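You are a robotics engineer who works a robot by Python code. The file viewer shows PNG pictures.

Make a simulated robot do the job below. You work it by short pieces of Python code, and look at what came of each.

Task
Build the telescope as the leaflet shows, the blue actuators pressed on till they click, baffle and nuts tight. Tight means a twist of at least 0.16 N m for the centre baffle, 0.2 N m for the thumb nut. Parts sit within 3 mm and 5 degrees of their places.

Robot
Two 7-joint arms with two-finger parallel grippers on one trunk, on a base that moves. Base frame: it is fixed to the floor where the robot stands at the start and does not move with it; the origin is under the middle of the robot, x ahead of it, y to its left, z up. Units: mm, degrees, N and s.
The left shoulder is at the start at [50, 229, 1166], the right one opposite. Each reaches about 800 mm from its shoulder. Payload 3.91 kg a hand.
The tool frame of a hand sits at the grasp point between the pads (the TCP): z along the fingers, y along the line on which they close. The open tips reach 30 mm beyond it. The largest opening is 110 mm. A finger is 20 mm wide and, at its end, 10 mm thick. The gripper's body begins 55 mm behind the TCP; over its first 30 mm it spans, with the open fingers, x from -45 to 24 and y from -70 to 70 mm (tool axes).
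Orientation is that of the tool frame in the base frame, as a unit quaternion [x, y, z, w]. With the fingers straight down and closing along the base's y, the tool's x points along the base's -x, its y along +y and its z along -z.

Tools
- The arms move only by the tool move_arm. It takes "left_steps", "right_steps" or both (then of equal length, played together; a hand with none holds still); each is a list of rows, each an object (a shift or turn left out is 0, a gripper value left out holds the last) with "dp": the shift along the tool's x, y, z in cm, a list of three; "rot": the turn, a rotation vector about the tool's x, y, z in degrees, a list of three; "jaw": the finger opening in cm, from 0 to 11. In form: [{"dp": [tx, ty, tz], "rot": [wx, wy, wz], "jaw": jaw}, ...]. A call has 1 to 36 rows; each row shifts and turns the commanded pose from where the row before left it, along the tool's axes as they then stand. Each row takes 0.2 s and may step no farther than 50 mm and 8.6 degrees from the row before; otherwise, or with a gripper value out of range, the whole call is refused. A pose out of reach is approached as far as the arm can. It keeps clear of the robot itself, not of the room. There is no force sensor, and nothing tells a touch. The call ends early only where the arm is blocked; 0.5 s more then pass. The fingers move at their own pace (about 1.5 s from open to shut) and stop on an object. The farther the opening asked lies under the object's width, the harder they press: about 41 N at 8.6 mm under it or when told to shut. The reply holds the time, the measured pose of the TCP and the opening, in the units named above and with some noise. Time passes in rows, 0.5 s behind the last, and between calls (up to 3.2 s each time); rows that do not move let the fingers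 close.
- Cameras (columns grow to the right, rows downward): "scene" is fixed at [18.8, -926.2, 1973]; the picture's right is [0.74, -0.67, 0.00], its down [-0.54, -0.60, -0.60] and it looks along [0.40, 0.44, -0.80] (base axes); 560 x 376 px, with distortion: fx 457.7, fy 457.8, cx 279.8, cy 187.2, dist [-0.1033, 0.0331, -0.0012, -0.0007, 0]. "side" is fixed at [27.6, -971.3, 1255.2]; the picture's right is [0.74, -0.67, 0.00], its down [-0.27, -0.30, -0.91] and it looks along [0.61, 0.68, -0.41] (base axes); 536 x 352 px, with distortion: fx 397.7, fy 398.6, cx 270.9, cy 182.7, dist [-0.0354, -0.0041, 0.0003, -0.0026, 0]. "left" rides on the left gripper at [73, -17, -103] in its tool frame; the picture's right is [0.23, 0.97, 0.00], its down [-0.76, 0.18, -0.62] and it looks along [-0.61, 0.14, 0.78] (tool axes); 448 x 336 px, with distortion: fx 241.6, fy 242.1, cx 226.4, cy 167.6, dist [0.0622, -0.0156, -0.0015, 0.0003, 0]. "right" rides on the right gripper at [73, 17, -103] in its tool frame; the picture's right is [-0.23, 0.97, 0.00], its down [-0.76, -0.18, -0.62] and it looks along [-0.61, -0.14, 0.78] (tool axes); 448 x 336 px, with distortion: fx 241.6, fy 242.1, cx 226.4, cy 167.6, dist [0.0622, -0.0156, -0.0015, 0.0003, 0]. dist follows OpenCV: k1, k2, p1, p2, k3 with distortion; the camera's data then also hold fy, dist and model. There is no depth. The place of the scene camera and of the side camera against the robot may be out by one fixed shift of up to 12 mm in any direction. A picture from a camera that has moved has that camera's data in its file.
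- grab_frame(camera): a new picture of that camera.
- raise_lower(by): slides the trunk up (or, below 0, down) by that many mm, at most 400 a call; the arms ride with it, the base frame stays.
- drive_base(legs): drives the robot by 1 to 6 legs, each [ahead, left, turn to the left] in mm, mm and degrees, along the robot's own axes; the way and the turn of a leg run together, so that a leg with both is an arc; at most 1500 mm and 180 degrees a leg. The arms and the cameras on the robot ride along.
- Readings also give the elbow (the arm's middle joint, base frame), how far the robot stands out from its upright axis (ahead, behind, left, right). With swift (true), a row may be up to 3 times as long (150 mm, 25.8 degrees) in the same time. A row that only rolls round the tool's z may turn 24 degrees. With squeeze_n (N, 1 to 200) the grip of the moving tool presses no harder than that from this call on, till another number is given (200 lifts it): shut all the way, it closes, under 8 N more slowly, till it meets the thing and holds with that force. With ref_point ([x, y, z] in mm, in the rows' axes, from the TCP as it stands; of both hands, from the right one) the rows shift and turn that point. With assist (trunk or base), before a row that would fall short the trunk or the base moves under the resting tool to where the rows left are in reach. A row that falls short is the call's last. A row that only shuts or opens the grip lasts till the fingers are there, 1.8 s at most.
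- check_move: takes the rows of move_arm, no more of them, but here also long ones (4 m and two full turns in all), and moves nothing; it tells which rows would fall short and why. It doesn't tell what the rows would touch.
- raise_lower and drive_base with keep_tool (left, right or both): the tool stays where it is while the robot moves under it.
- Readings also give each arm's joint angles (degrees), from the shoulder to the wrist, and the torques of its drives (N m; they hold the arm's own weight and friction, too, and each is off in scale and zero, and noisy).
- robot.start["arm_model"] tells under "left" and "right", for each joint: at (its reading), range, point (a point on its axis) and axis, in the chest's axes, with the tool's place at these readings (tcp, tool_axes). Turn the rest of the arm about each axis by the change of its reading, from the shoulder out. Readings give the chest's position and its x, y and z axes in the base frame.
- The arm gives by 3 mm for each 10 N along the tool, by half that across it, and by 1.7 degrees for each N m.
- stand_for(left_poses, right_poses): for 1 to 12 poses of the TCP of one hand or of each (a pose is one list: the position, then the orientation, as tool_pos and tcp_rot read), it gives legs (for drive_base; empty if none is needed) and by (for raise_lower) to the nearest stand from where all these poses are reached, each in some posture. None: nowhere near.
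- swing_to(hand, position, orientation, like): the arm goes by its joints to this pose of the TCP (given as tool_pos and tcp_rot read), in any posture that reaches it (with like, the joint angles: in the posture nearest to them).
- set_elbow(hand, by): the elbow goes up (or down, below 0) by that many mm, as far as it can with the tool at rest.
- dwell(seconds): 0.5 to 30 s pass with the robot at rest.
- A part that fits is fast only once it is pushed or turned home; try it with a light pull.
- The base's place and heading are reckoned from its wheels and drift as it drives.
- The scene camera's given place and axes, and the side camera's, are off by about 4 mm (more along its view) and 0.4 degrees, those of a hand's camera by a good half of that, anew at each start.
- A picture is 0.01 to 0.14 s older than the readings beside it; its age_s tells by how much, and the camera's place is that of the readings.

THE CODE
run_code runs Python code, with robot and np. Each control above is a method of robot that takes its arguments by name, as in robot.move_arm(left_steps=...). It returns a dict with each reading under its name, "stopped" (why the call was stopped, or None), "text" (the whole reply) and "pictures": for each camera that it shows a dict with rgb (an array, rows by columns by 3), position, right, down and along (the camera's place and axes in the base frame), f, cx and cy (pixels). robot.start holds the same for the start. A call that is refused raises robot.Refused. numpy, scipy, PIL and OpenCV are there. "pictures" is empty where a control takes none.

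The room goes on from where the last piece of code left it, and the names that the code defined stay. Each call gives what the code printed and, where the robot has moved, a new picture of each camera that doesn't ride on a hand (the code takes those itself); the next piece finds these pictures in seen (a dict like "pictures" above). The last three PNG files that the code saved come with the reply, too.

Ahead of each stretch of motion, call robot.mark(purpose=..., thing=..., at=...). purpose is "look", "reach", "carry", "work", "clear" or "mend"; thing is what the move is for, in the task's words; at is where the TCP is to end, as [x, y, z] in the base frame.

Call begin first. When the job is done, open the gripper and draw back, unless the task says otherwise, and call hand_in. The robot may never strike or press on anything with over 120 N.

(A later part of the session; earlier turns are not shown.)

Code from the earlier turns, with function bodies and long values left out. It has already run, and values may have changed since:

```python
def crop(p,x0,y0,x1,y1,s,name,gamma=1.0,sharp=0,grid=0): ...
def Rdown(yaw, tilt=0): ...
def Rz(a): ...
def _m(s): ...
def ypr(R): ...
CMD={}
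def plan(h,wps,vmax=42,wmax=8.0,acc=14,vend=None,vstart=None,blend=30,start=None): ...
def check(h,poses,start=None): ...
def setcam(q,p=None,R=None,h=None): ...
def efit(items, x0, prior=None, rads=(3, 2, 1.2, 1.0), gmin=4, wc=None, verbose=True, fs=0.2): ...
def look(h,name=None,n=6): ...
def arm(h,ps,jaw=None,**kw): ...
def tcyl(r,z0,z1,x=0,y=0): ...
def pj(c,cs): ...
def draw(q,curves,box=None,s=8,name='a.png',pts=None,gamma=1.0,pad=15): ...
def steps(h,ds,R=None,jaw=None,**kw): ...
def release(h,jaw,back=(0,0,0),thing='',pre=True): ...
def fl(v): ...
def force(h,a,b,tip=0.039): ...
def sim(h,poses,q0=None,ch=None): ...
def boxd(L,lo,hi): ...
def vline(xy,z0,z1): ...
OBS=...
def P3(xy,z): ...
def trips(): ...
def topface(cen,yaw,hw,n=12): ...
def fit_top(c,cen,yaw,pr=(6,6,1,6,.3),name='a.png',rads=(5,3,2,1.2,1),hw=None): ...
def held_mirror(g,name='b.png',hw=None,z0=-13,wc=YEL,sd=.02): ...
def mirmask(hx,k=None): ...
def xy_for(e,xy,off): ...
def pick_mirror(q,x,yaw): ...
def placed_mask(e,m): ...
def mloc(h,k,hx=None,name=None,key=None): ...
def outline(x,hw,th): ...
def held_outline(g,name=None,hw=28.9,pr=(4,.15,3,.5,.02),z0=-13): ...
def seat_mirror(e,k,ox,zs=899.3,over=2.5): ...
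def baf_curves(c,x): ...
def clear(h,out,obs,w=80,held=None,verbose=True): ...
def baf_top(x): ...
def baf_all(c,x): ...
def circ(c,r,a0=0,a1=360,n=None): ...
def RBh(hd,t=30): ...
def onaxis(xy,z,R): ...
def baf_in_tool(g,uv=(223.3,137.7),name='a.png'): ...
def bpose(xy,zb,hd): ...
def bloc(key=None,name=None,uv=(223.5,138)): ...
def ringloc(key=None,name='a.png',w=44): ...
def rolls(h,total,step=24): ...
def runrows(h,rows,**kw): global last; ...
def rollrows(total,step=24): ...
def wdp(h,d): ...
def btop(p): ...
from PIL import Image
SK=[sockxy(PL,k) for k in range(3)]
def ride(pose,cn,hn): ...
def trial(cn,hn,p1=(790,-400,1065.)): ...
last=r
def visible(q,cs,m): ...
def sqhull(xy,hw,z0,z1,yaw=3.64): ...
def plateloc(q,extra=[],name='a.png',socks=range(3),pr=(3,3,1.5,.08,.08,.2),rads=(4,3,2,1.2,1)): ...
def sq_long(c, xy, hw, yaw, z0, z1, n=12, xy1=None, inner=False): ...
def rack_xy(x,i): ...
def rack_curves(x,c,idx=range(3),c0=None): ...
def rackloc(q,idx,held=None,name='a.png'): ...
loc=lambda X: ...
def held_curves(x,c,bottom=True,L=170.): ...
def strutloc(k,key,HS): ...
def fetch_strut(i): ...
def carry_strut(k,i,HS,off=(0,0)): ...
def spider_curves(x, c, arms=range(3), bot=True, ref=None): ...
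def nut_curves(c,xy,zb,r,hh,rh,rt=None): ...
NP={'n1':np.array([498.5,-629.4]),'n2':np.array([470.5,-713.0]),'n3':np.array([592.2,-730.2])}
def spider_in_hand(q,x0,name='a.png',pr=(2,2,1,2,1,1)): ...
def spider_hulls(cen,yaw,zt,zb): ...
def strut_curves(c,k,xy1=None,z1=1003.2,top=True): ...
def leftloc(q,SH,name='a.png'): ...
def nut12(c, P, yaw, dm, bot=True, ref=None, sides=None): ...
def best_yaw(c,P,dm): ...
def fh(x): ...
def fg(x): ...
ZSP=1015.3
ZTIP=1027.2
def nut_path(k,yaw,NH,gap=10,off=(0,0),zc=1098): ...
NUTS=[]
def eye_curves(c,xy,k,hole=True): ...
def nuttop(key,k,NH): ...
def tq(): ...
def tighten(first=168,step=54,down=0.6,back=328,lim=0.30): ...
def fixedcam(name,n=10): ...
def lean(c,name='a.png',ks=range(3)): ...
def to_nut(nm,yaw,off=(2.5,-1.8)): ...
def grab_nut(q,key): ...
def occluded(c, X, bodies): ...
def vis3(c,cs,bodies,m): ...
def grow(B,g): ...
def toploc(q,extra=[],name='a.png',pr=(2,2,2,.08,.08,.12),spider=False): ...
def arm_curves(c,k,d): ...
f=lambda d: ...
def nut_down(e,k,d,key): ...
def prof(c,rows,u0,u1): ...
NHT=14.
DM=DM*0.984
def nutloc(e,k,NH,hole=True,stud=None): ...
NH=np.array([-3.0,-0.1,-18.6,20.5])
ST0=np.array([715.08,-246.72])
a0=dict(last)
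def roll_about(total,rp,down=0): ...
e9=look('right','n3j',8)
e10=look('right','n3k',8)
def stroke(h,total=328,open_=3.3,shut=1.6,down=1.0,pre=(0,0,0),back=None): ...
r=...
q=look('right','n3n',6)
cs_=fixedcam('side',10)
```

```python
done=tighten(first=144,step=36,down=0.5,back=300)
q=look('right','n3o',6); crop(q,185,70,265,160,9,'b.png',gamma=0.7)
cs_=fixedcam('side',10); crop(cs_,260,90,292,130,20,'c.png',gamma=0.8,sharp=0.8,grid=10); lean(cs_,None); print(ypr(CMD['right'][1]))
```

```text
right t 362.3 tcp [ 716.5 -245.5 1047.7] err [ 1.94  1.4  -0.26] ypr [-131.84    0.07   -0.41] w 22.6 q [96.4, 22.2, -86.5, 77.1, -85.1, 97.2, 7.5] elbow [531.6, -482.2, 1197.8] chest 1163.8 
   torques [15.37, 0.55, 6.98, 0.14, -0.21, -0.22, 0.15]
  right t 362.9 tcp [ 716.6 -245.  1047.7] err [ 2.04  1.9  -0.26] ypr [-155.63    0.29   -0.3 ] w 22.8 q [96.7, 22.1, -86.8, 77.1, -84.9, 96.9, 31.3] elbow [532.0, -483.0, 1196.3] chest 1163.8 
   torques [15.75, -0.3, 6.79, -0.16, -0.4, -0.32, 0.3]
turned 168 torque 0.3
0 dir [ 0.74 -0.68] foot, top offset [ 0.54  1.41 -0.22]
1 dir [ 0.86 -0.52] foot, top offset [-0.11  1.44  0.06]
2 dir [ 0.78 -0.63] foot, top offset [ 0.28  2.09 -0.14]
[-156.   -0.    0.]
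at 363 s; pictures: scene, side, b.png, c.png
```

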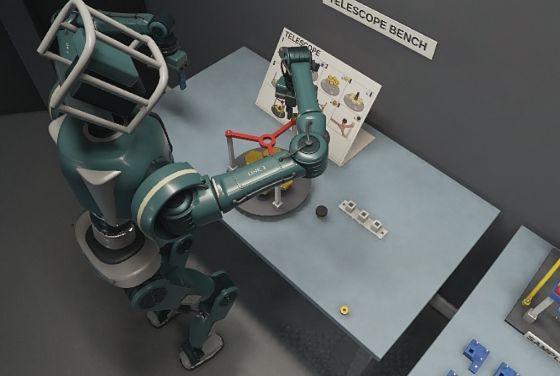

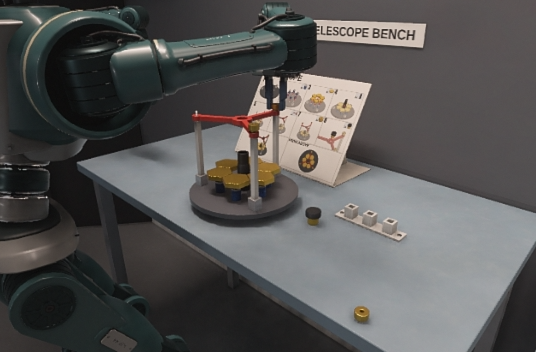

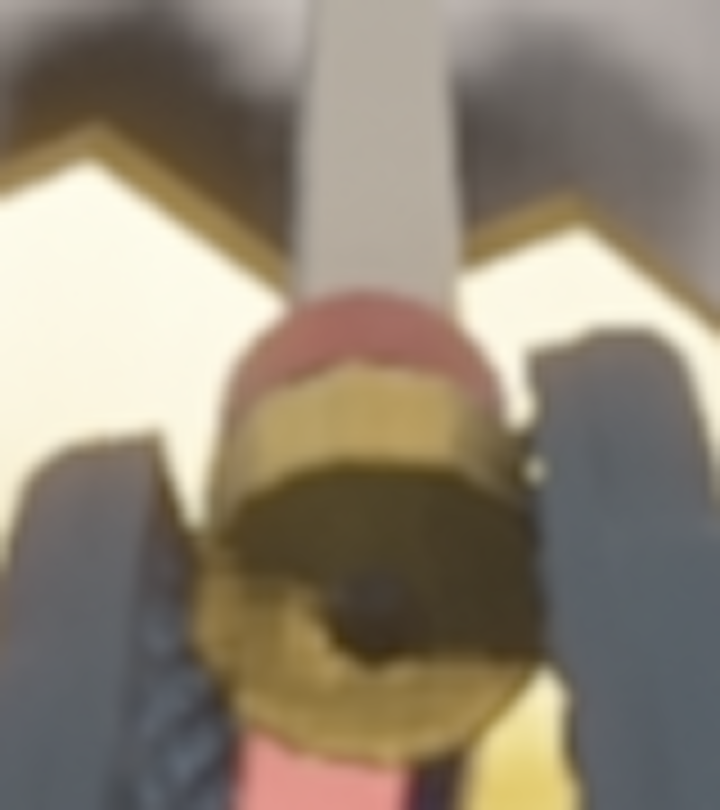

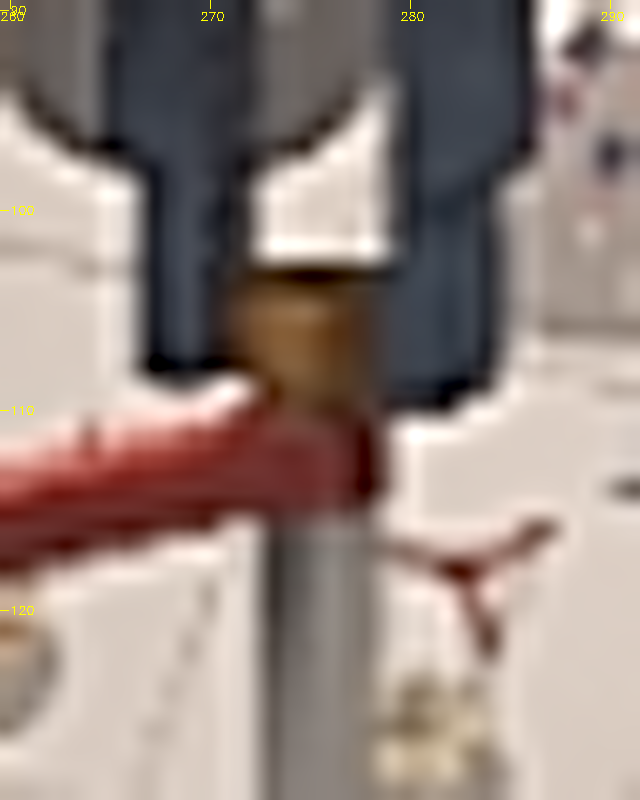

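```python
NUTS.append(0); OBS['nuts']=(np.vstack([vline(SK[k],1015,1018) for k in NUTS]),12)
def to_nut(nm,yaw,off=(2.5,-1.8)):
    r=release('right',36,thing='thumb nut')
    p0,R0=CMD['right']; y0=ypr(R0)[0]; dy=(yaw-y0+180)%360-180; xy=NP[nm]+off; dv=xy-p0[:2]; L=np.linalg.norm(dv)
    robot.mark(purpose='reach',thing='thumb nut',at=fl(P3(xy,833)))
    far=max(0.45,1-230/L)
    ps=plan('right',[(P3(p0[:2],1092),R0,22),(P3(p0[:2]+dv*far,1085),Rdown(y0+dy*far),70),(P3(xy,915),Rdown(y0+dy),28),(P3(xy,852),Rdown(y0+dy))],vmax=44,acc=13)
    t=check('right',ps); o=sim('right',ps); print(t,len(ps)); res=clear('right',o,OBS,w=36); print(np.round([np.r_[p,q[6]] for q,_,p,R in o]).astype(int).tolist())
    assert t=='every row is in reach' and min(v[0] for v in res.values())>=-3
    r=arm('right',ps,{4:40})
    q=look('right',nm+'h',8); c=setcam(q,np.zeros(3),Rdown(0)); c['mask']=None
    P=Rz(y0+dy).T@(P3(NP[nm]+[1.8,1],813.7)-q['tm']); 
    x,E=efit([(c,lambda x:pj(c,[circ(x,11.1),circ(x,DM[1],0,340,18)]))],P,[5,5,.05],rads=(8,5,3,2),gmin=3,verbose=False)
    b=best_yaw(c,x,DM)
    x,E=efit([(c,lambda x:pj(c,nut12(c,x[:3],x[3],DM,ref=(b[2],b[1]))))],np.r_[b[2],b[1]],[2,2,1.,4],rads=(2,1.2,1),gmin=3); draw(c,nut12(c,x[:3],x[3],DM),pts=E[0],name='b.png',gamma=0.7)
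    print('expected',P,'tm',q['tm'],'cmd',CMD['right'][0]); q['nh']=x; return q
nr=to_nut('n2',310,off=(3,-2))
cc_=fixedcam('scene'); lean(cc_,'a.png')
```

```text
every row is in reach 20
{'struts': (11, 'fing', 0), 'leaflet': (178, 'cam', 0), 'baffle': (123, 'fing', 0), 'mirrors': (143, 'fing', 0), 'spider': (19, 'fing', 0), 'nuts': (10, 'fing', 0)} joint margins [69. 43. 42. 30. 72.  9. 41.] end q [  80.  101. -105.  100.  -92.   66. -131.] elbow [ 200. -692. 1166.]
[[715, -247, 1061, 32], [713, -251, 1085, 32], [703, -270, 1091, 27], [685, -305, 1090, 19], [667, -339, 1090, 11], [649, -374, 1089, 1], [631, -408, 1088, -9], [614, -443, 1087, -20], [596, -477, 1084, -32], [580, -509, 1074, -45], [562, -544, 1056, -58], [546, -575, 1031, -71], [530, -606, 1006, -84], [514, -637, 980, -98], [498, -668, 954, -111], [482, -698, 929, -124], [475, -712, 906, -131], [474, -715, 880, -131], [474, -715, 861, -131], [474, -715, 852, -131]]
  right t 367.9 tcp [ 475.5 -711.8  852.3] err [2.  3.2 0.3] ypr [-50.16  -0.15   0.06] w 39.7 q [78.6, 100.8, -102.8, 100.2, -92.1, 66.2, -130.1] elbow [199.0, -693.0, 1163.4] chest 1159.6 
fit [ -1.75  -1.59 -37.47   1.56] sd [0.15 0.05 0.3  1.25] n 66 med 0.12
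expected [ -2.05  -3.3  -38.73] tm [ 476.15 -711.45  852.43] cmd [ 473.5 -715.   852. ]
0 dir [ 0.72 -0.7 ] foot, top offset [-0.66  1.14 -0.19]
1 dir [ 0.84 -0.54] foot, top offset [0.35 1.42 0.01]
2 dir [ 0.75 -0.66] foot, top offset [ 1.07  1.71 -0.03]
at 368 s; pictures: scene, side, b.png, a.png
```

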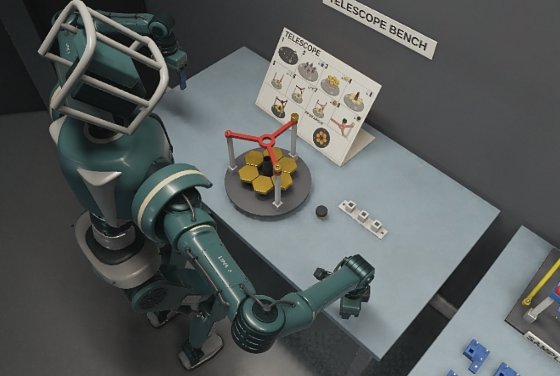

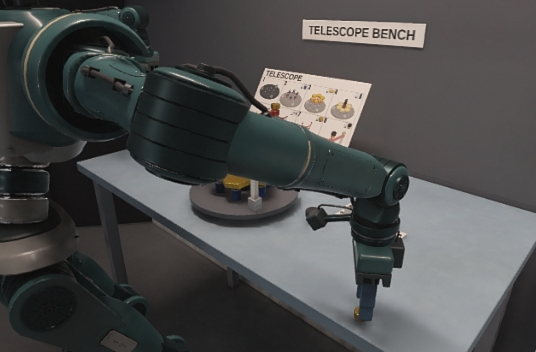

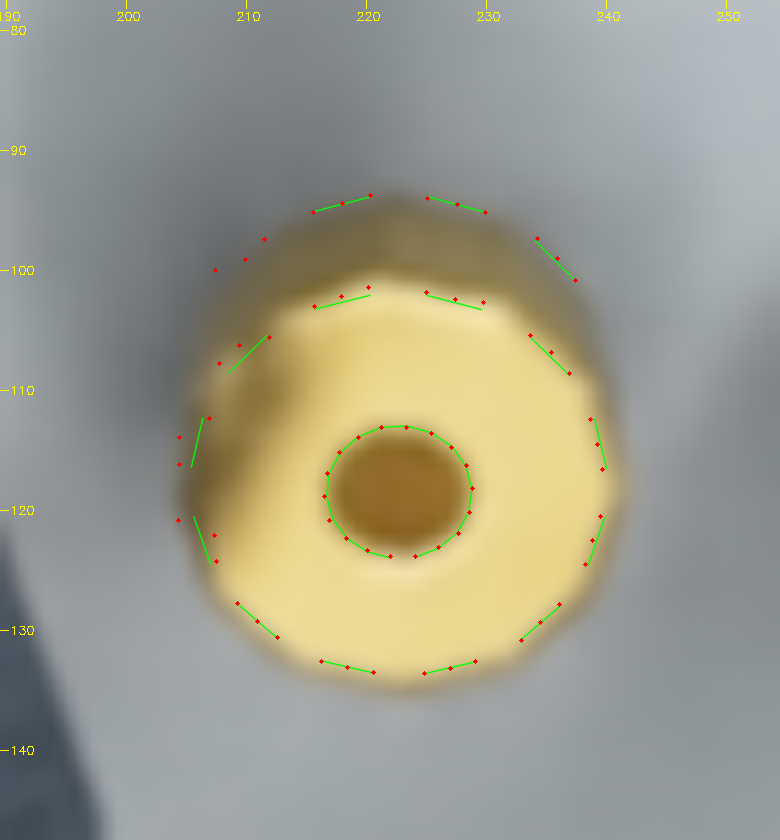

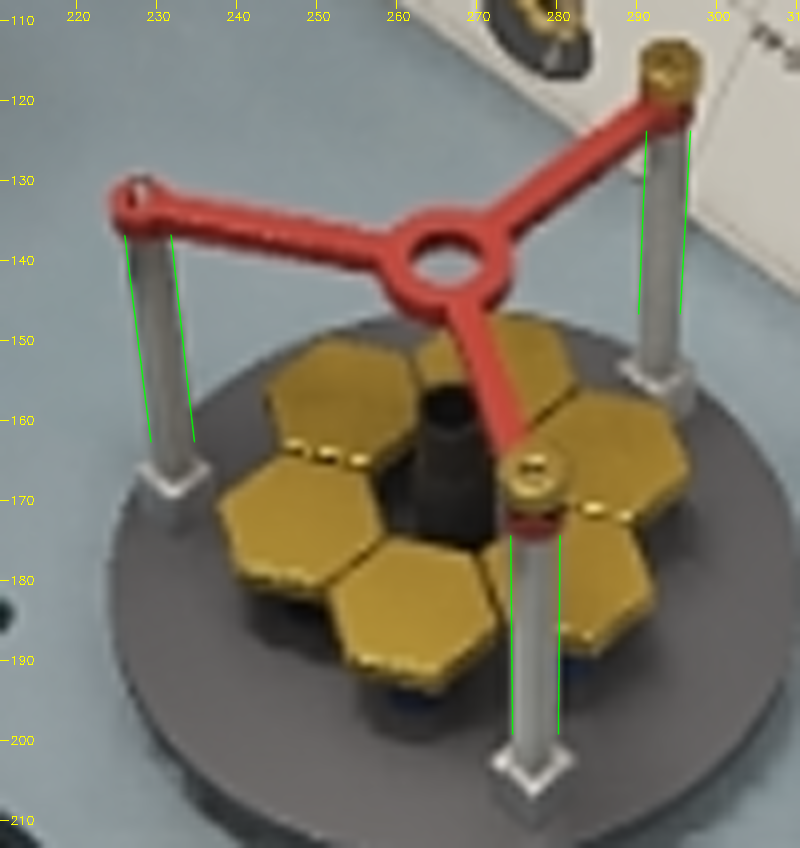

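```python
def grab_nut(q,key):
    x=q['nh']; p0,R0=CMD['right']; y=ypr(R0)[0]; tr=p0+Rz(y)@np.r_[x[:2],x[2]+18.7]
    robot.mark(purpose='reach',thing='thumb nut',at=fl(tr))
    ps=plan('right',[(P3(tr[:2],p0[2]-6),R0,5),(tr,R0)],vmax=12,acc=7); ps+=[ps[-1]]*2
    r=arm('right',ps,{len(ps)-1:0})
    g=look('right',key,8); c=setcam(g,np.zeros(3),Rdown(0)); c['mask']=None; P0=np.array([0,0,-18.9]); b=best_yaw(c,P0,DM)
    x,E=efit([(c,lambda x:pj(c,nut12(c,x[:3],x[3],DM,ref=(b[2],b[1]))))],np.r_[b[2],b[1]],[1,1,.6,4],rads=(2,1.2,1),gmin=3); draw(c,nut12(c,x[:3],x[3],DM),pts=E[0],name='c.png',gamma=0.7)
    print('tm',g['tm']); return x
NH=grab_nut(nr,'n2g'); assert 21.5<last['right_grip_width']<24
p0,R0=CMD['right']; yaw=72; xy=SK[1]-Rz(yaw)[:2,:2]@NH[:2]+[-1.2,-0.8]; tgt=P3(xy,ZTIP+34+NHT-NH[2]); dv=xy-p0[:2]; L=np.linalg.norm(dv); y0=310; dy=122
pr_=plan('right',[(p0+[0,0,70],R0,45),(P3(p0[:2]+dv/L*140,1104),Rdown(y0+dy*0.3),110),(P3(xy,1104),Rdown(yaw),8),(tgt,Rdown(yaw))],vmax=42,acc=12,vend=4)
t=check('right',pr_); print(t); o=sim('right',pr_); res=clear('right',o,OBS,w=24,held=((-12,-12,18),(12,12,34))); print(np.round([np.r_[p,q[6]] for q,_,p,R in o]).astype(int).tolist())
assert t=='every row is in reach' and min(v[0] for v in res.values())>15
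robot.mark(purpose='carry',thing='thumb nut',at=fl(tgt-[0,0,42]))
r=arm('right',pr_); e=look('right','n2e',14); nutloc(e,1,NH)
c=e['cam']; cur=[circ(P3(SK[1],ZTIP),1.9),circ(P3(SK[1],ZTIP-1.1),3),circ(P3(SK[1],ZSP),4),circ(P3(SK[1],ZSP),11)]
a=draw(c,cur,(206,76,244,112),20,None,gamma=0.6); b=crop(c,206,76,244,112,20,None,gamma=0.6,sharp=0.8,grid=10); Image.fromarray(np.hstack([a,b])).save('c.png')
```

```text
right t 369.9 tcp [ 471.1 -713.4  832.4] err [-0.06  1.28 -0.83] ypr [-50.05  -0.21  -0.1 ] w 22.5 q [76.9, 99.7, -104.7, 99.0, -92.1, 62.5, -130.2] elbow [207.5, -690.8, 1161.9] chest 1159.6 
fit [ -1.03  -0.12 -18.58   3.26] sd [0.15 0.04 0.26 1.25] n 63 med 0.15
tm [ 472.38 -712.4   832.36]
every row is in reach
{'struts': (26, 'held', 21), 'leaflet': (350, 'fing', 21), 'baffle': (135, 'held', 16), 'mirrors': (172, 'held', 21), 'spider': (45, 'held', 21), 'nuts': (45, 'fing', 14)} joint margins [72. 39. 44. 15. 72.  3. 15.] end q [  97.   16.  -74.  108.  -77.  105. -157.] elbow [ 541. -447. 1204.]
[[471, -715, 845, -131], [471, -715, 869, -131], [472, -708, 904, -130], [474, -691, 937, -133], [477, -667, 972, -135], [479, -643, 1006, -136], [482, -618, 1039, -137], [486, -587, 1067, -135], [490, -551, 1087, -132], [493, -524, 1097, -134], [497, -493, 1103, -134], [501, -456, 1104, -134], [505, -417, 1104, -133], [510, -378, 1104, -134], [514, -339, 1104, -135], [519, -300, 1104, -138], [523, -261, 1104, -142], [528, -223, 1104, -146], [531, -192, 1104, -151], [534, -168, 1104, -155], [535, -159, 1102, -157], [535, -158, 1094, -157]]
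  right t 374.8 tcp [ 536.9 -156.4 1095. ] err [1.57 1.23 1.22] ypr [71.93 -0.09  0.07] w 22.4 q [101.3, 16.4, -78.8, 107.2, -75.0, 100.3, -158.5] elbow [536.0, -451.2, 1226.2] chest 1162.9 
fit [-0.   -0.95 -1.36  0.16 -0.08 -0.07] sd [0.23 0.24 0.27 0.04 0.04 0.03] n 197 med 0.14
visual tcp [ 537.28 -156.83 1093.32] [71.7   0.04  0.03] cmd-visual [-1.95 -0.8   0.46]
fit [ 534.99 -157.92] sd [0.07 0.07] n 28 med 0.22
eye-nominal [-1.33 -0.07]
fit [ -0.85  -0.   -18.57   3.11] sd [0.06 0.05 0.1  1.46] n 60 med 0.43
nut bottom [ 537.01 -157.61 1060.75] stud-nut [-0.69 -0.24] eye-nut [-2.02 -0.31] gap to tip 33.54985737756897
at 375 s; pictures: scene, side, a.png, b.png, c.png
```

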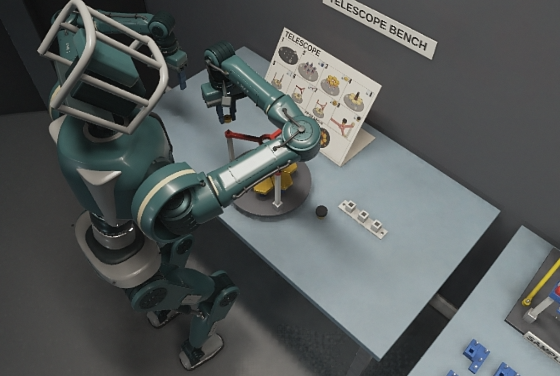

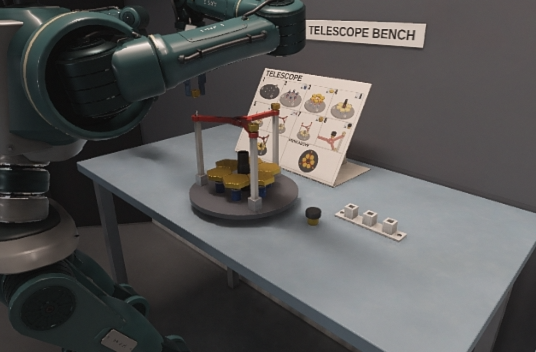

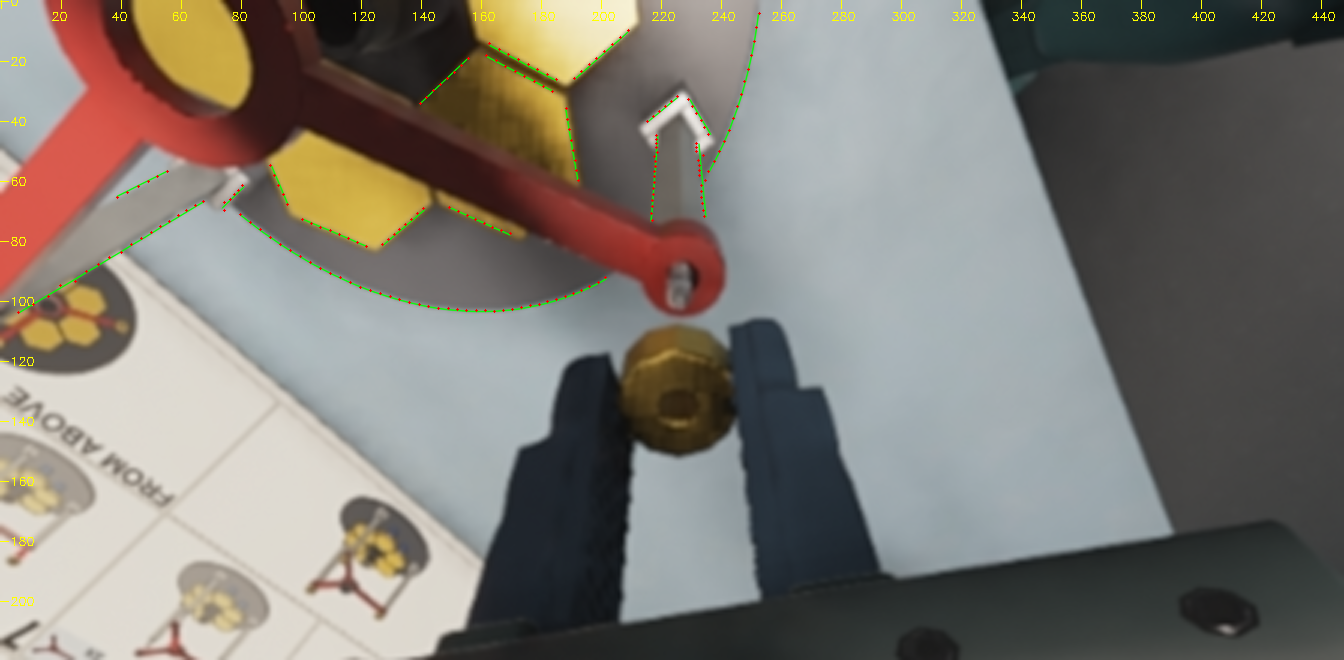

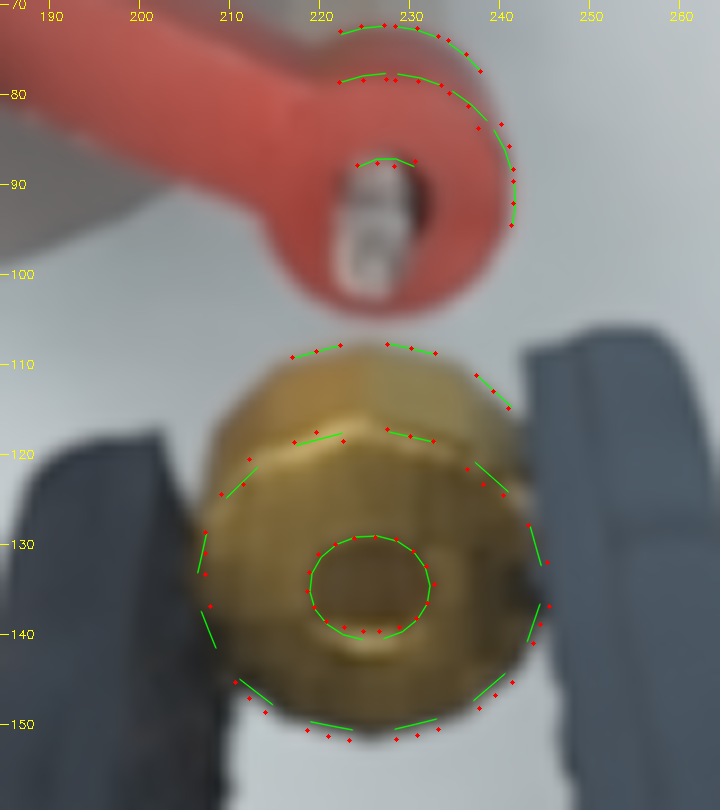

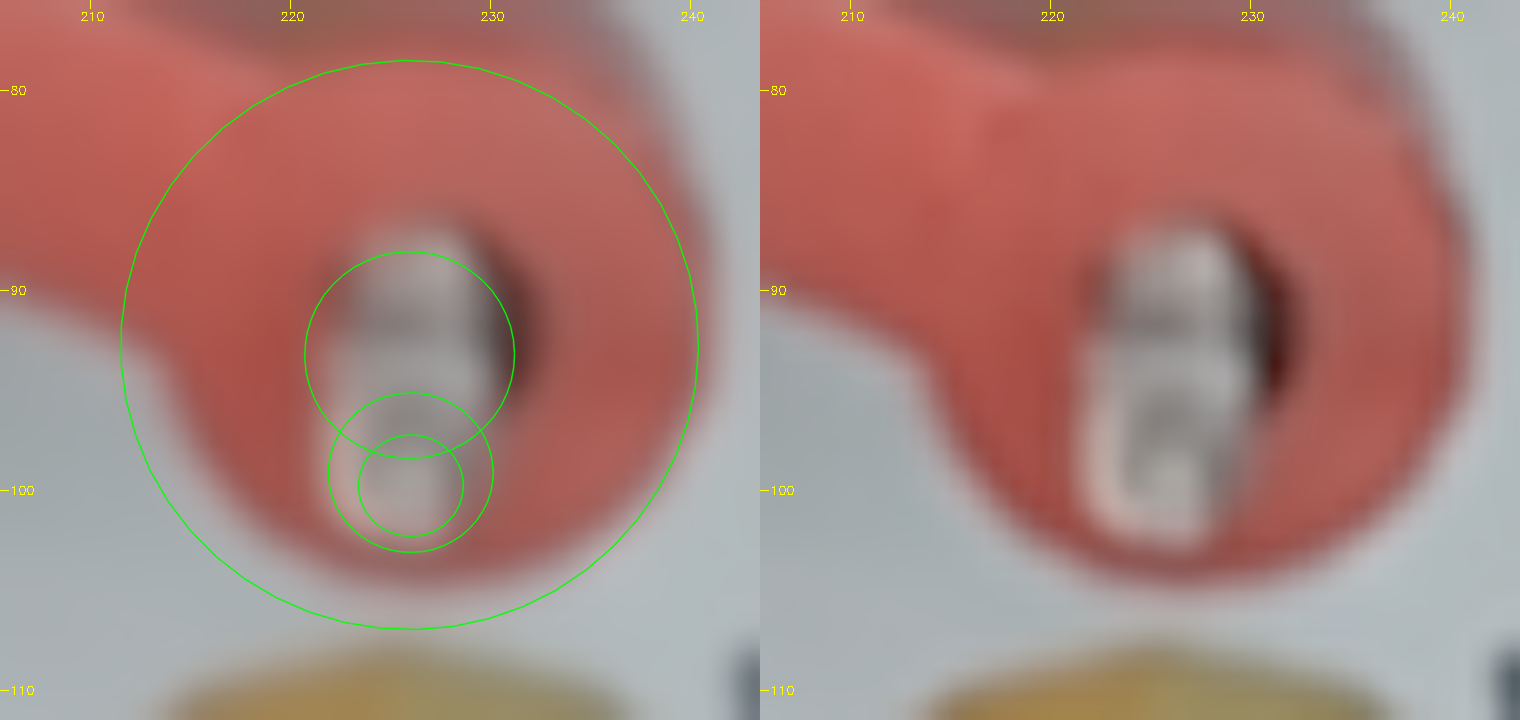

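```python
ST1=SK[1]+[0.2,-0.2]; NH=e['nh'].copy(); NH[0]=-0.9; d=ST1-e['nb'][:2]
r=steps('right',[np.r_[d*0.7,-6],np.r_[d*0.3,-11],(0,0,-9),(0,0,-4.5)])
e6=look('right','n2f',12); nutloc(e6,1,NH,False,ST1)
cs_=fixedcam('side',10); crop(cs_,182,92,214,130,20,'c.png',gamma=0.7,sharp=0.8,grid=10)
```

```text
right t 375.9 tcp [ 535.6 -157.2 1062.5] err [ 0.76  0.87 -0.78] ypr [71.93 -0.03  0.16] w 22.4 q [98.1, 17.0, -81.3, 109.5, -78.7, 97.8, -157.8] elbow [536.6, -455.3, 1208.8] chest 1162.9 
fit [-0.22 -0.85 -0.33 -0.04 -0.05  0.04] sd [0.18 0.21 0.25 0.04 0.04 0.03] n 187 med 0.16
visual tcp [ 536.77 -157.43 1062.09] [71.71 -0.11  0.09] cmd-visual [-1.93 -0.64  1.2 ]
fit [ 535.16 -157.81] sd [0.12 0.11] n 18 med 0.35
eye-nominal [-1.16  0.04]
fit [ -0.74   0.11 -18.55   4.87] sd [0.06 0.04 0.1  1.48] n 63 med 0.35
nut bottom [ 536.36 -158.14 1029.54] stud-nut [0.15 0.09] eye-nut [-1.21  0.33] gap to tip 2.3358515790198453
at 376 s; pictures: scene, side, a.png, b.png, c.png
```

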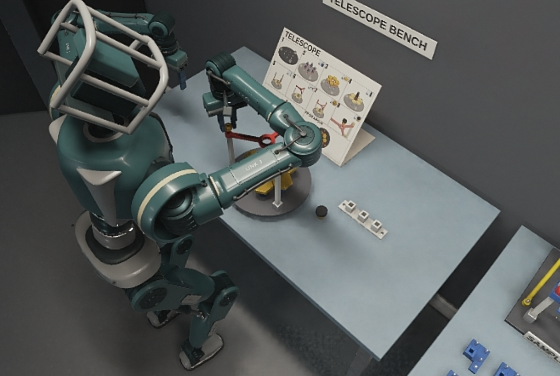

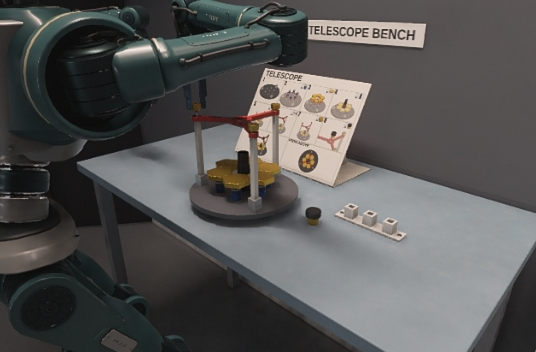

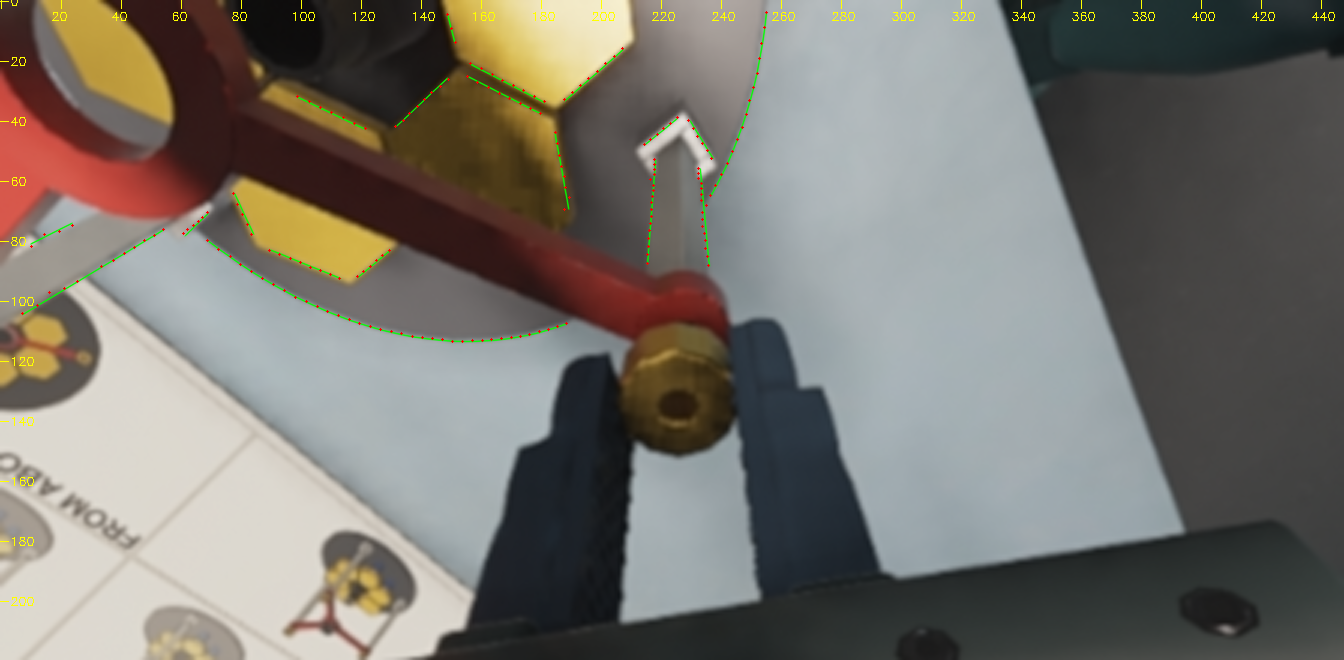

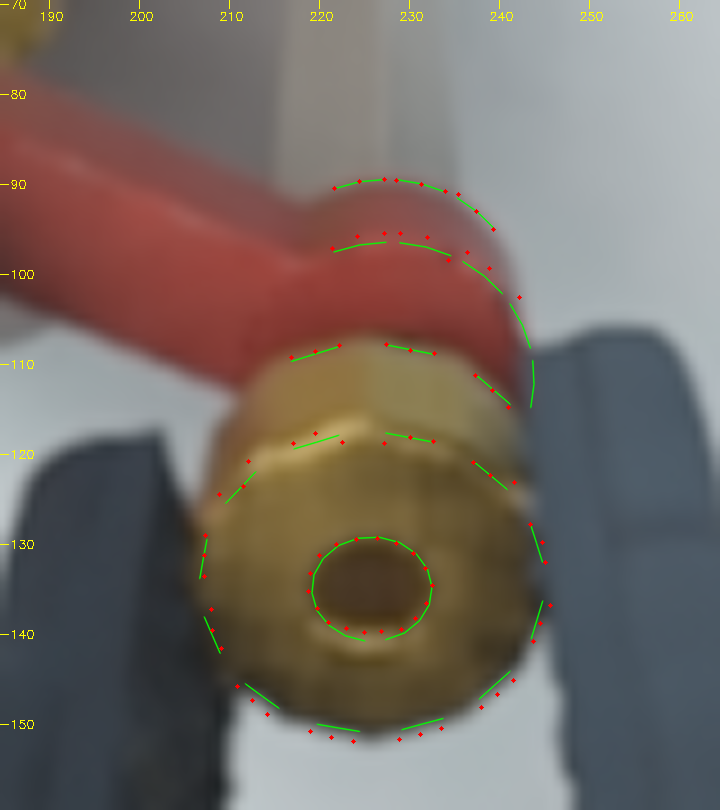

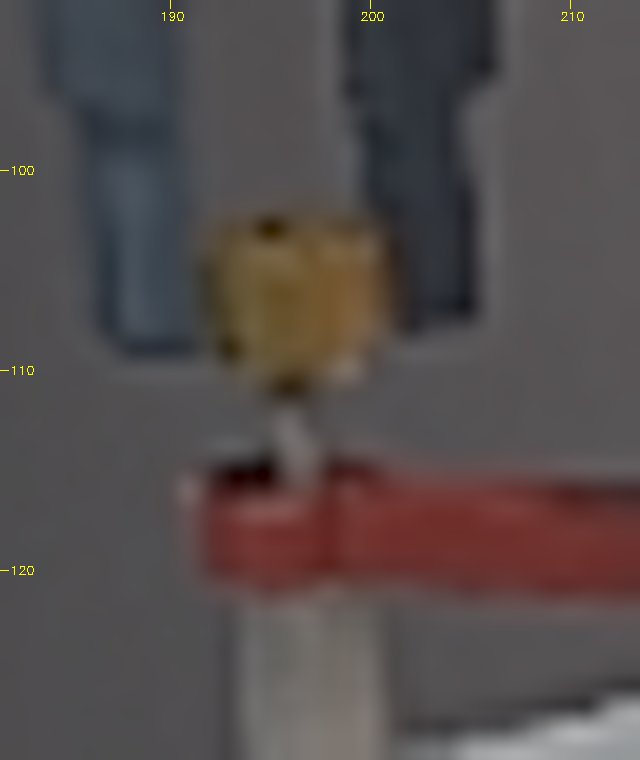

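```python
a0=dict(last)
r=steps('right',[(0.1,0.1,-1.5),(0,0,-2),(0,0,-2),(0,0,-1.5)]); F=force('right',a0,r,0.03); print(F)
e7=look('right','n2h2',8); nutloc(e7,1,NH,False,ST1)
assert e7['nb'][2]<ZTIP-2.5
tot=e7['nb'][2]-1020.0+2.6; r=steps('right',[(0,0,-tot*.55),(0,0,-tot*.45)]); print(force('right',a0,r,0.03))
e8=look('right','n2i',8); nutloc(e8,1,NH,False,ST1)
assert 1018.2<e8['nb'][2]<1021.8
robot.mark(purpose='work',thing='thumb nut',at=fl(CMD['right'][0]))
print(robot.check_move(right_steps=rollrows(322))['text'])
r=roll_about(322,[0.85,0,0])
e10=look('right','n2k',8); nutloc(e10,1,NH,False,ST1)
```

```text
right t 377.0 tcp [ 535.3 -156.5 1056.2] err [ 0.36  1.47 -0.08] ypr [71.93 -0.03  0.16] w 22.4 q [97.5, 17.1, -81.9, 109.8, -79.5, 97.2, -157.8] elbow [538.8, -456.9, 1206.2] chest 1162.9 
(array([-0.64,  0.01,  0.69]), array([ 0.08, -0.15,  0.25,  0.17,  0.05,  0.06, -0.02]))
fit [ 1.05 -0.65 -0.3   0.02 -0.01  0.07] sd [0.17 0.21 0.25 0.04 0.04 0.03] n 180 med 0.12
visual tcp [ 537.09 -157.36 1055.56] [71.72 -0.13  0.14] cmd-visual [-2.15 -0.6   0.72]
fit [ 535.2  -157.75] sd [0.11 0.11] n 16 med 0.19
eye-nominal [-1.12  0.1 ]
fit [ -0.86   0.03 -18.55   2.71] sd [0.06 0.04 0.1  1.41] n 62 med 0.31
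nut bottom [ 536.69 -158.21 1023.01] stud-nut [-0.17  0.16] eye-nut [-1.49  0.46] gap to tip -4.185428820542711
  right t 377.6 tcp [ 535.6 -157.5 1053.8] err [0.66 0.47 3.13] ypr [71.93  0.04  0.25] w 22.4 q [97.1, 17.3, -82.1, 110.2, -79.9, 96.9, -157.7] elbow [537.4, -456.1, 1204.2] chest 1163.0 
(array([ 0.24,  2.18, -6.31]), array([-1.68, -1.2 , -1.7 , -0.13, -0.07,  0.04, -0.07]))
fit [-0.25 -0.36 -0.99 -0.05 -0.04  0.04] sd [0.17 0.21 0.25 0.04 0.04 0.02] n 175 med 0.14
visual tcp [ 536.23 -157.85 1052.89] [71.7   0.01  0.09] cmd-visual [-1.29 -0.11 -2.22]
fit [ 535.36 -157.98] sd [0.1 0.1] n 11 med 0.06
eye-nominal [-0.96 -0.13]
fit [ -0.85   0.04 -18.55   2.64] sd [0.06 0.05 0.1  1.46] n 62 med 0.36
nut bottom [ 535.87 -158.62 1020.34] stud-nut [0.65 0.57] eye-nut [-0.51  0.63] gap to tip -6.862139520654864
every row is in reach
  right t 380.9 tcp [ 534.9 -156.8 1052.6] err [-0.04  1.17  1.93] ypr [109.79   0.25   0.04] w 22.4 q [126.2, 14.1, -111.0, 110.3, -58.9, 69.8, 154.4] elbow [488.9, -439.4, 1337.5] chest 1162.1 
   torques [10.13, 0.95, 4.45, -1.16, 0.31, 0.24, 0.04]
fit [ 0.3  -0.78 -0.79 -0.06 -0.03  0.07] sd [0.2  0.26 0.25 0.06 0.04 0.04] n 132 med 0.11
visual tcp [ 536.18 -157.76 1051.94] [109.67   0.2    0.04] cmd-visual [-1.8  -0.22 -1.27]
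fit [ 535.26 -158.5 ] sd [0.74 0.49] n 3 med 0.03
eye-nominal [-1.06 -0.66]
fit [ -0.73   0.11 -18.53   3.61] sd [0.06 0.04 0.1  1.42] n 59 med 0.42
nut bottom [ 536.26 -158.38 1019.4 ] stud-nut [0.26 0.34] eye-nut [-1.   -0.12] gap to tip -7.798745344927966
at 381 s; pictures: scene, side, a.png, b.png
```

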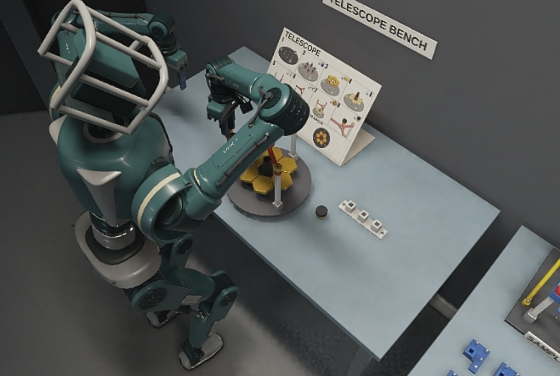

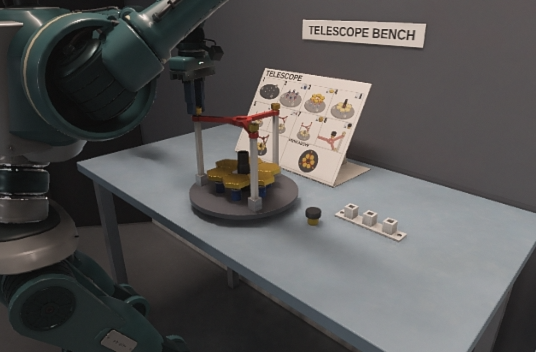

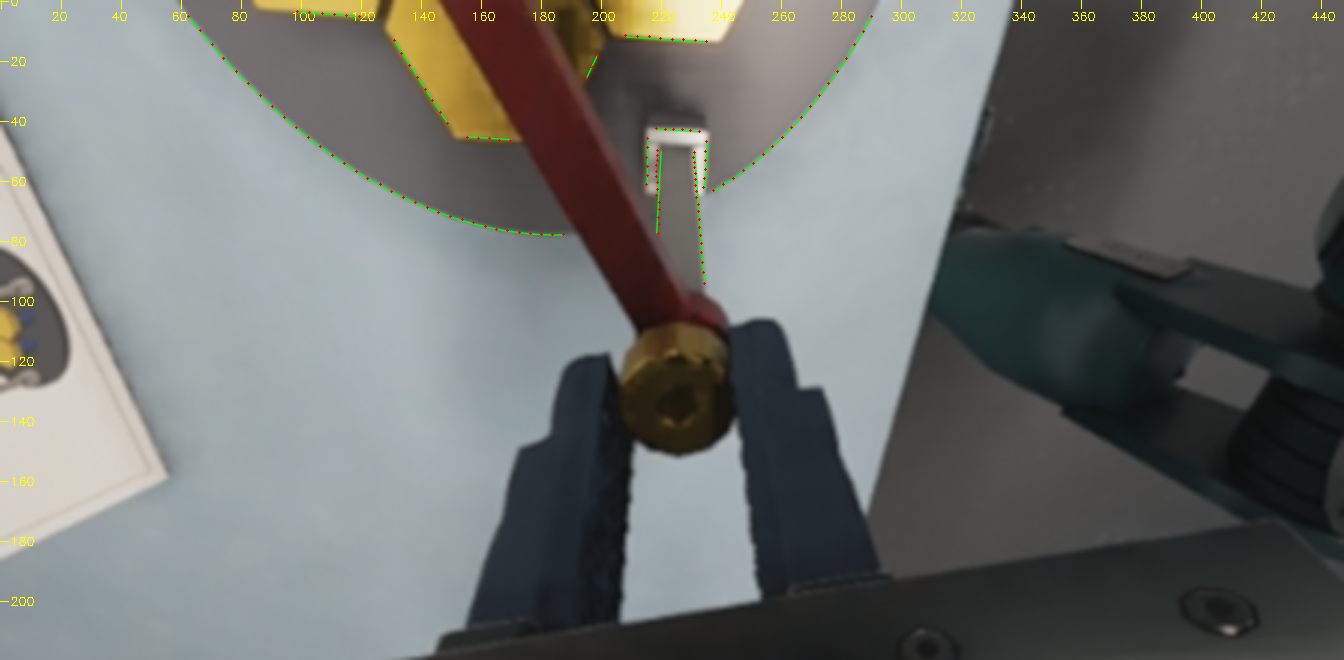

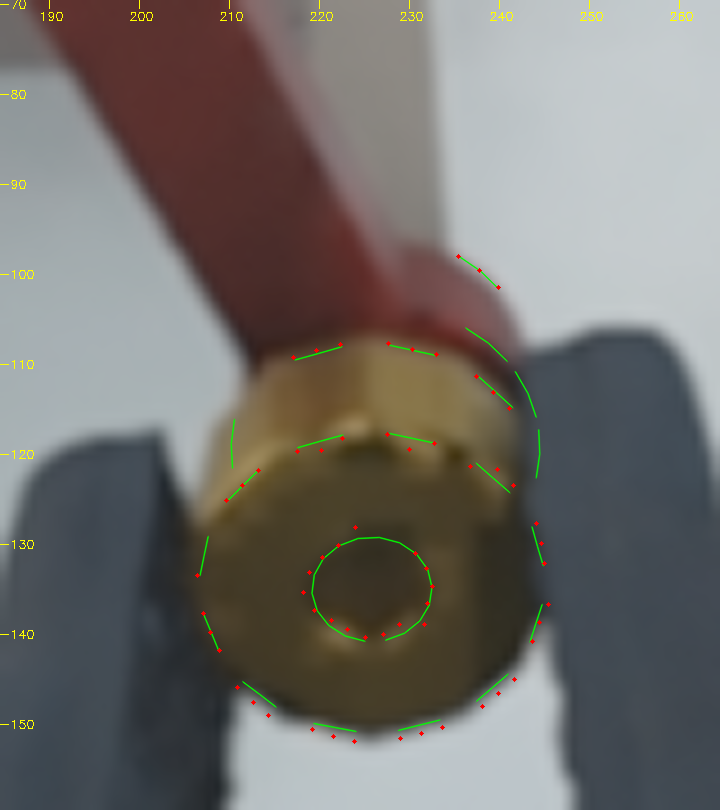

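```python
turned=322
for i in range(3):
    rows=rollrows(-320)+rollrows(320); t=robot.check_move(right_steps=rows)['text']; print(t); assert t=='every row is in reach'
    r=stroke('right',total=320,down=1.1,pre=(0.3,-0.3,1.2) if i==0 else (0,0,0)); turned+=320
    q=look('right','n2s%d'%i,6); toploc(q,[tcyl(13,15,36)],name=None); print('tips above spider',q['vp'][2]-30-ZSP); crop(q,185,70,265,160,7,'abc'[i]+'.png',gamma=0.6)
    if tq()>0.12 or r['stopped']: break
print(turned)
```

```text
every row is in reach
  right t 389.0 tcp [ 535.4 -158.6 1051.7] err [ 0.71 -0.32  0.93] ypr [110.11   0.41   0.01] w 22.9 q [125.7, 14.4, -110.7, 110.6, -59.4, 69.8, 154.5] elbow [490.6, -440.0, 1335.9] chest 1162.0 
   torques [11.08, 1.95, 6.56, -2.39, 0.05, 0.08, -0.06]
fit [ 0.84 -0.41 -0.65 -0.04 -0.    0.14] sd [0.2  0.26 0.25 0.06 0.04 0.04] n 132 med 0.11
visual tcp [ 536.34 -158.42 1050.56] [109.82   0.38   0.01] cmd-visual [-1.65  0.15  0.21]
tips above spider 5.260661380850252
every row is in reach
  right t 396.7 tcp [ 535.2 -158.1 1052.2] err [0.51 0.18 2.53] ypr [109.95   0.41   0.01] w 22.7 q [124.6, 14.7, -109.8, 110.6, -60.4, 70.5, 155.2] elbow [493.8, -442.4, 1328.5] chest 1163.2 
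   torques [11.15, 0.67, 5.38, -1.74, 0.17, 0.01, 0.03]
fit [ 0.92 -0.27 -0.66 -0.06 -0.02  0.26] sd [0.22 0.26 0.26 0.06 0.04 0.04] n 130 med 0.13
visual tcp [ 536.08 -157.81 1050.99] [109.87   0.38  -0.  ] cmd-visual [-1.4  -0.46 -1.32]
tips above spider 5.68687853936467
every row is in reach
  right t 404.4 tcp [ 535.2 -157.1 1050.8] err [0.51 1.18 2.23] ypr [109.79   0.16  -0.03] w 22.7 q [123.4, 14.9, -108.7, 110.5, -61.6, 71.8, 156.1] elbow [497.3, -445.4, 1324.7] chest 1162.7 
   torques [9.34, 0.52, 4.9, -1.58, 0.24, 0.15, 0.05]
fit [ 0.71 -1.3  -0.63  0.01  0.01  0.11] sd [0.21 0.27 0.27 0.06 0.04 0.04] n 134 med 0.12
visual tcp [ 536.24 -157.94 1049.96] [109.69   0.06   0.09] cmd-visual [-1.55 -0.33 -1.39]
tips above spider 4.657020701148895
1282
at 404 s; pictures: scene, side, a.png, b.png, c.png
```

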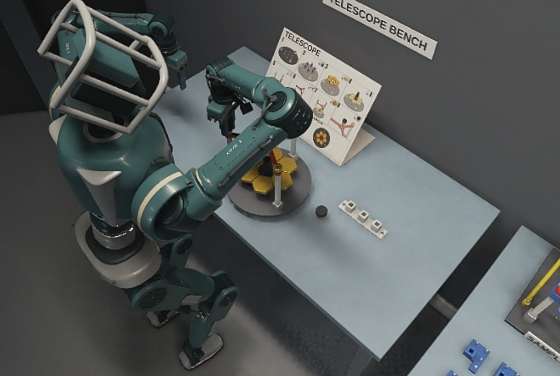

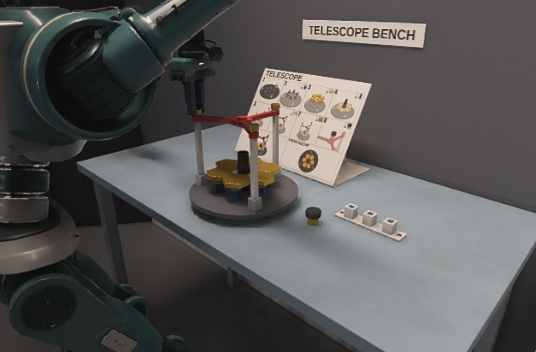

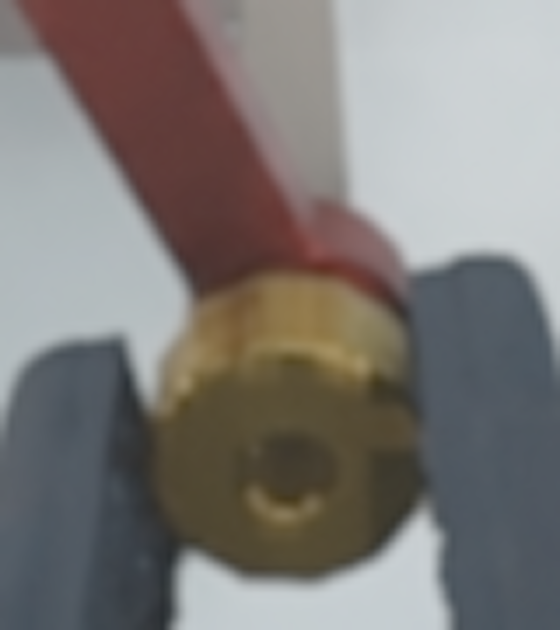

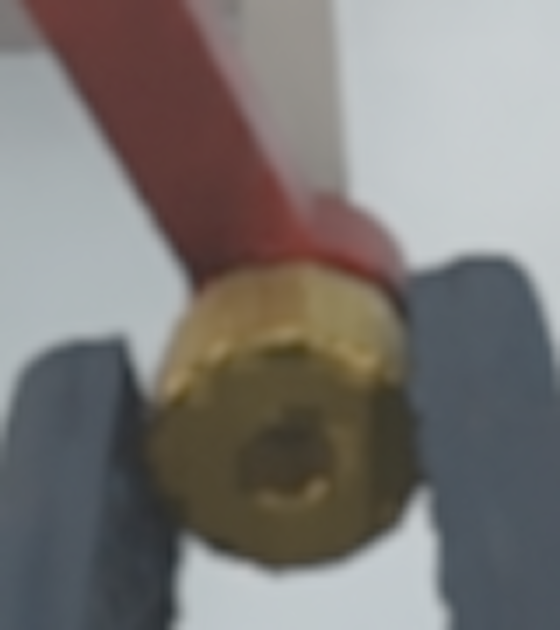

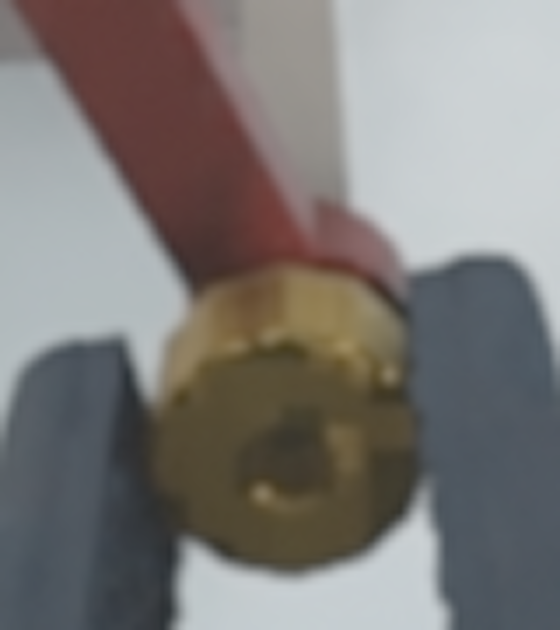

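```python
done=tighten(first=168,step=30,down=0.6,back=290)
q=look('right','n2o',6); toploc(q,[tcyl(13,15,36)],name=None); crop(q,185,70,265,160,9,'b.png',gamma=0.7)
cs_=fixedcam('side',10); crop(cs_,182,92,292,142,10,'c.png',gamma=0.7,sharp=0.8,grid=10); lean(cs_,None); print(ypr(CMD['right'][1]))
```

```text
right t 410.3 tcp [ 535.3 -157.3 1050.4] err [0.61 0.98 2.43] ypr [-127.79    0.21   -0.1 ] w 22.5 q [109.5, 17.6, -94.7, 110.3, -71.9, 84.9, 39.2] elbow [522.9, -459.3, 1257.7] chest 1161.9 
   torques [10.85, -0.01, 5.52, -1.34, -0.17, -0.4, 0.13]
  right t 410.8 tcp [ 534.7 -157.9 1050.3] err [0.01 0.38 2.33] ypr [-151.76    0.11   -0.03] w 22.5 q [111.3, 17.5, -96.6, 110.5, -70.8, 83.1, 62.6] elbow [521.6, -457.0, 1268.2] chest 1161.9 
   torques [11.0, -0.07, 5.51, -0.72, 0.17, 0.06, 0.15]
  right t 411.5 tcp [ 534.9 -157.8 1050.2] err [0.21 0.48 2.23] ypr [-175.53    0.22   -0.35] w 22.8 q [113.9, 17.2, -99.6, 110.6, -69.0, 80.1, 85.4] elbow [516.4, -456.4, 1287.4] chest 1163.4 
   torques [11.66, 1.33, 5.48, -1.49, 0.11, 0.49, 0.34]
turned 216 torque 0.34
fit [ 1.55 -0.55 -0.43 -0.1   0.03  0.02] sd [0.24 0.2  0.23 0.04 0.05 0.04] n 150 med 0.15
visual tcp [ 536.93 -157.81 1049.3 ] [-175.69    0.25   -0.1 ] cmd-visual [-2.24 -0.46 -1.33]
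0 dir [ 0.74 -0.68] foot, top offset [0.26 0.69 0.01]
1 dir [ 0.86 -0.52] foot, top offset [-0.27  1.37  0.02]
2 dir [ 0.78 -0.63] foot, top offset [ 0.25  1.57 -0.16]
[-176.   -0.    0.]
at 411 s; pictures: scene, side, b.png, c.png
```

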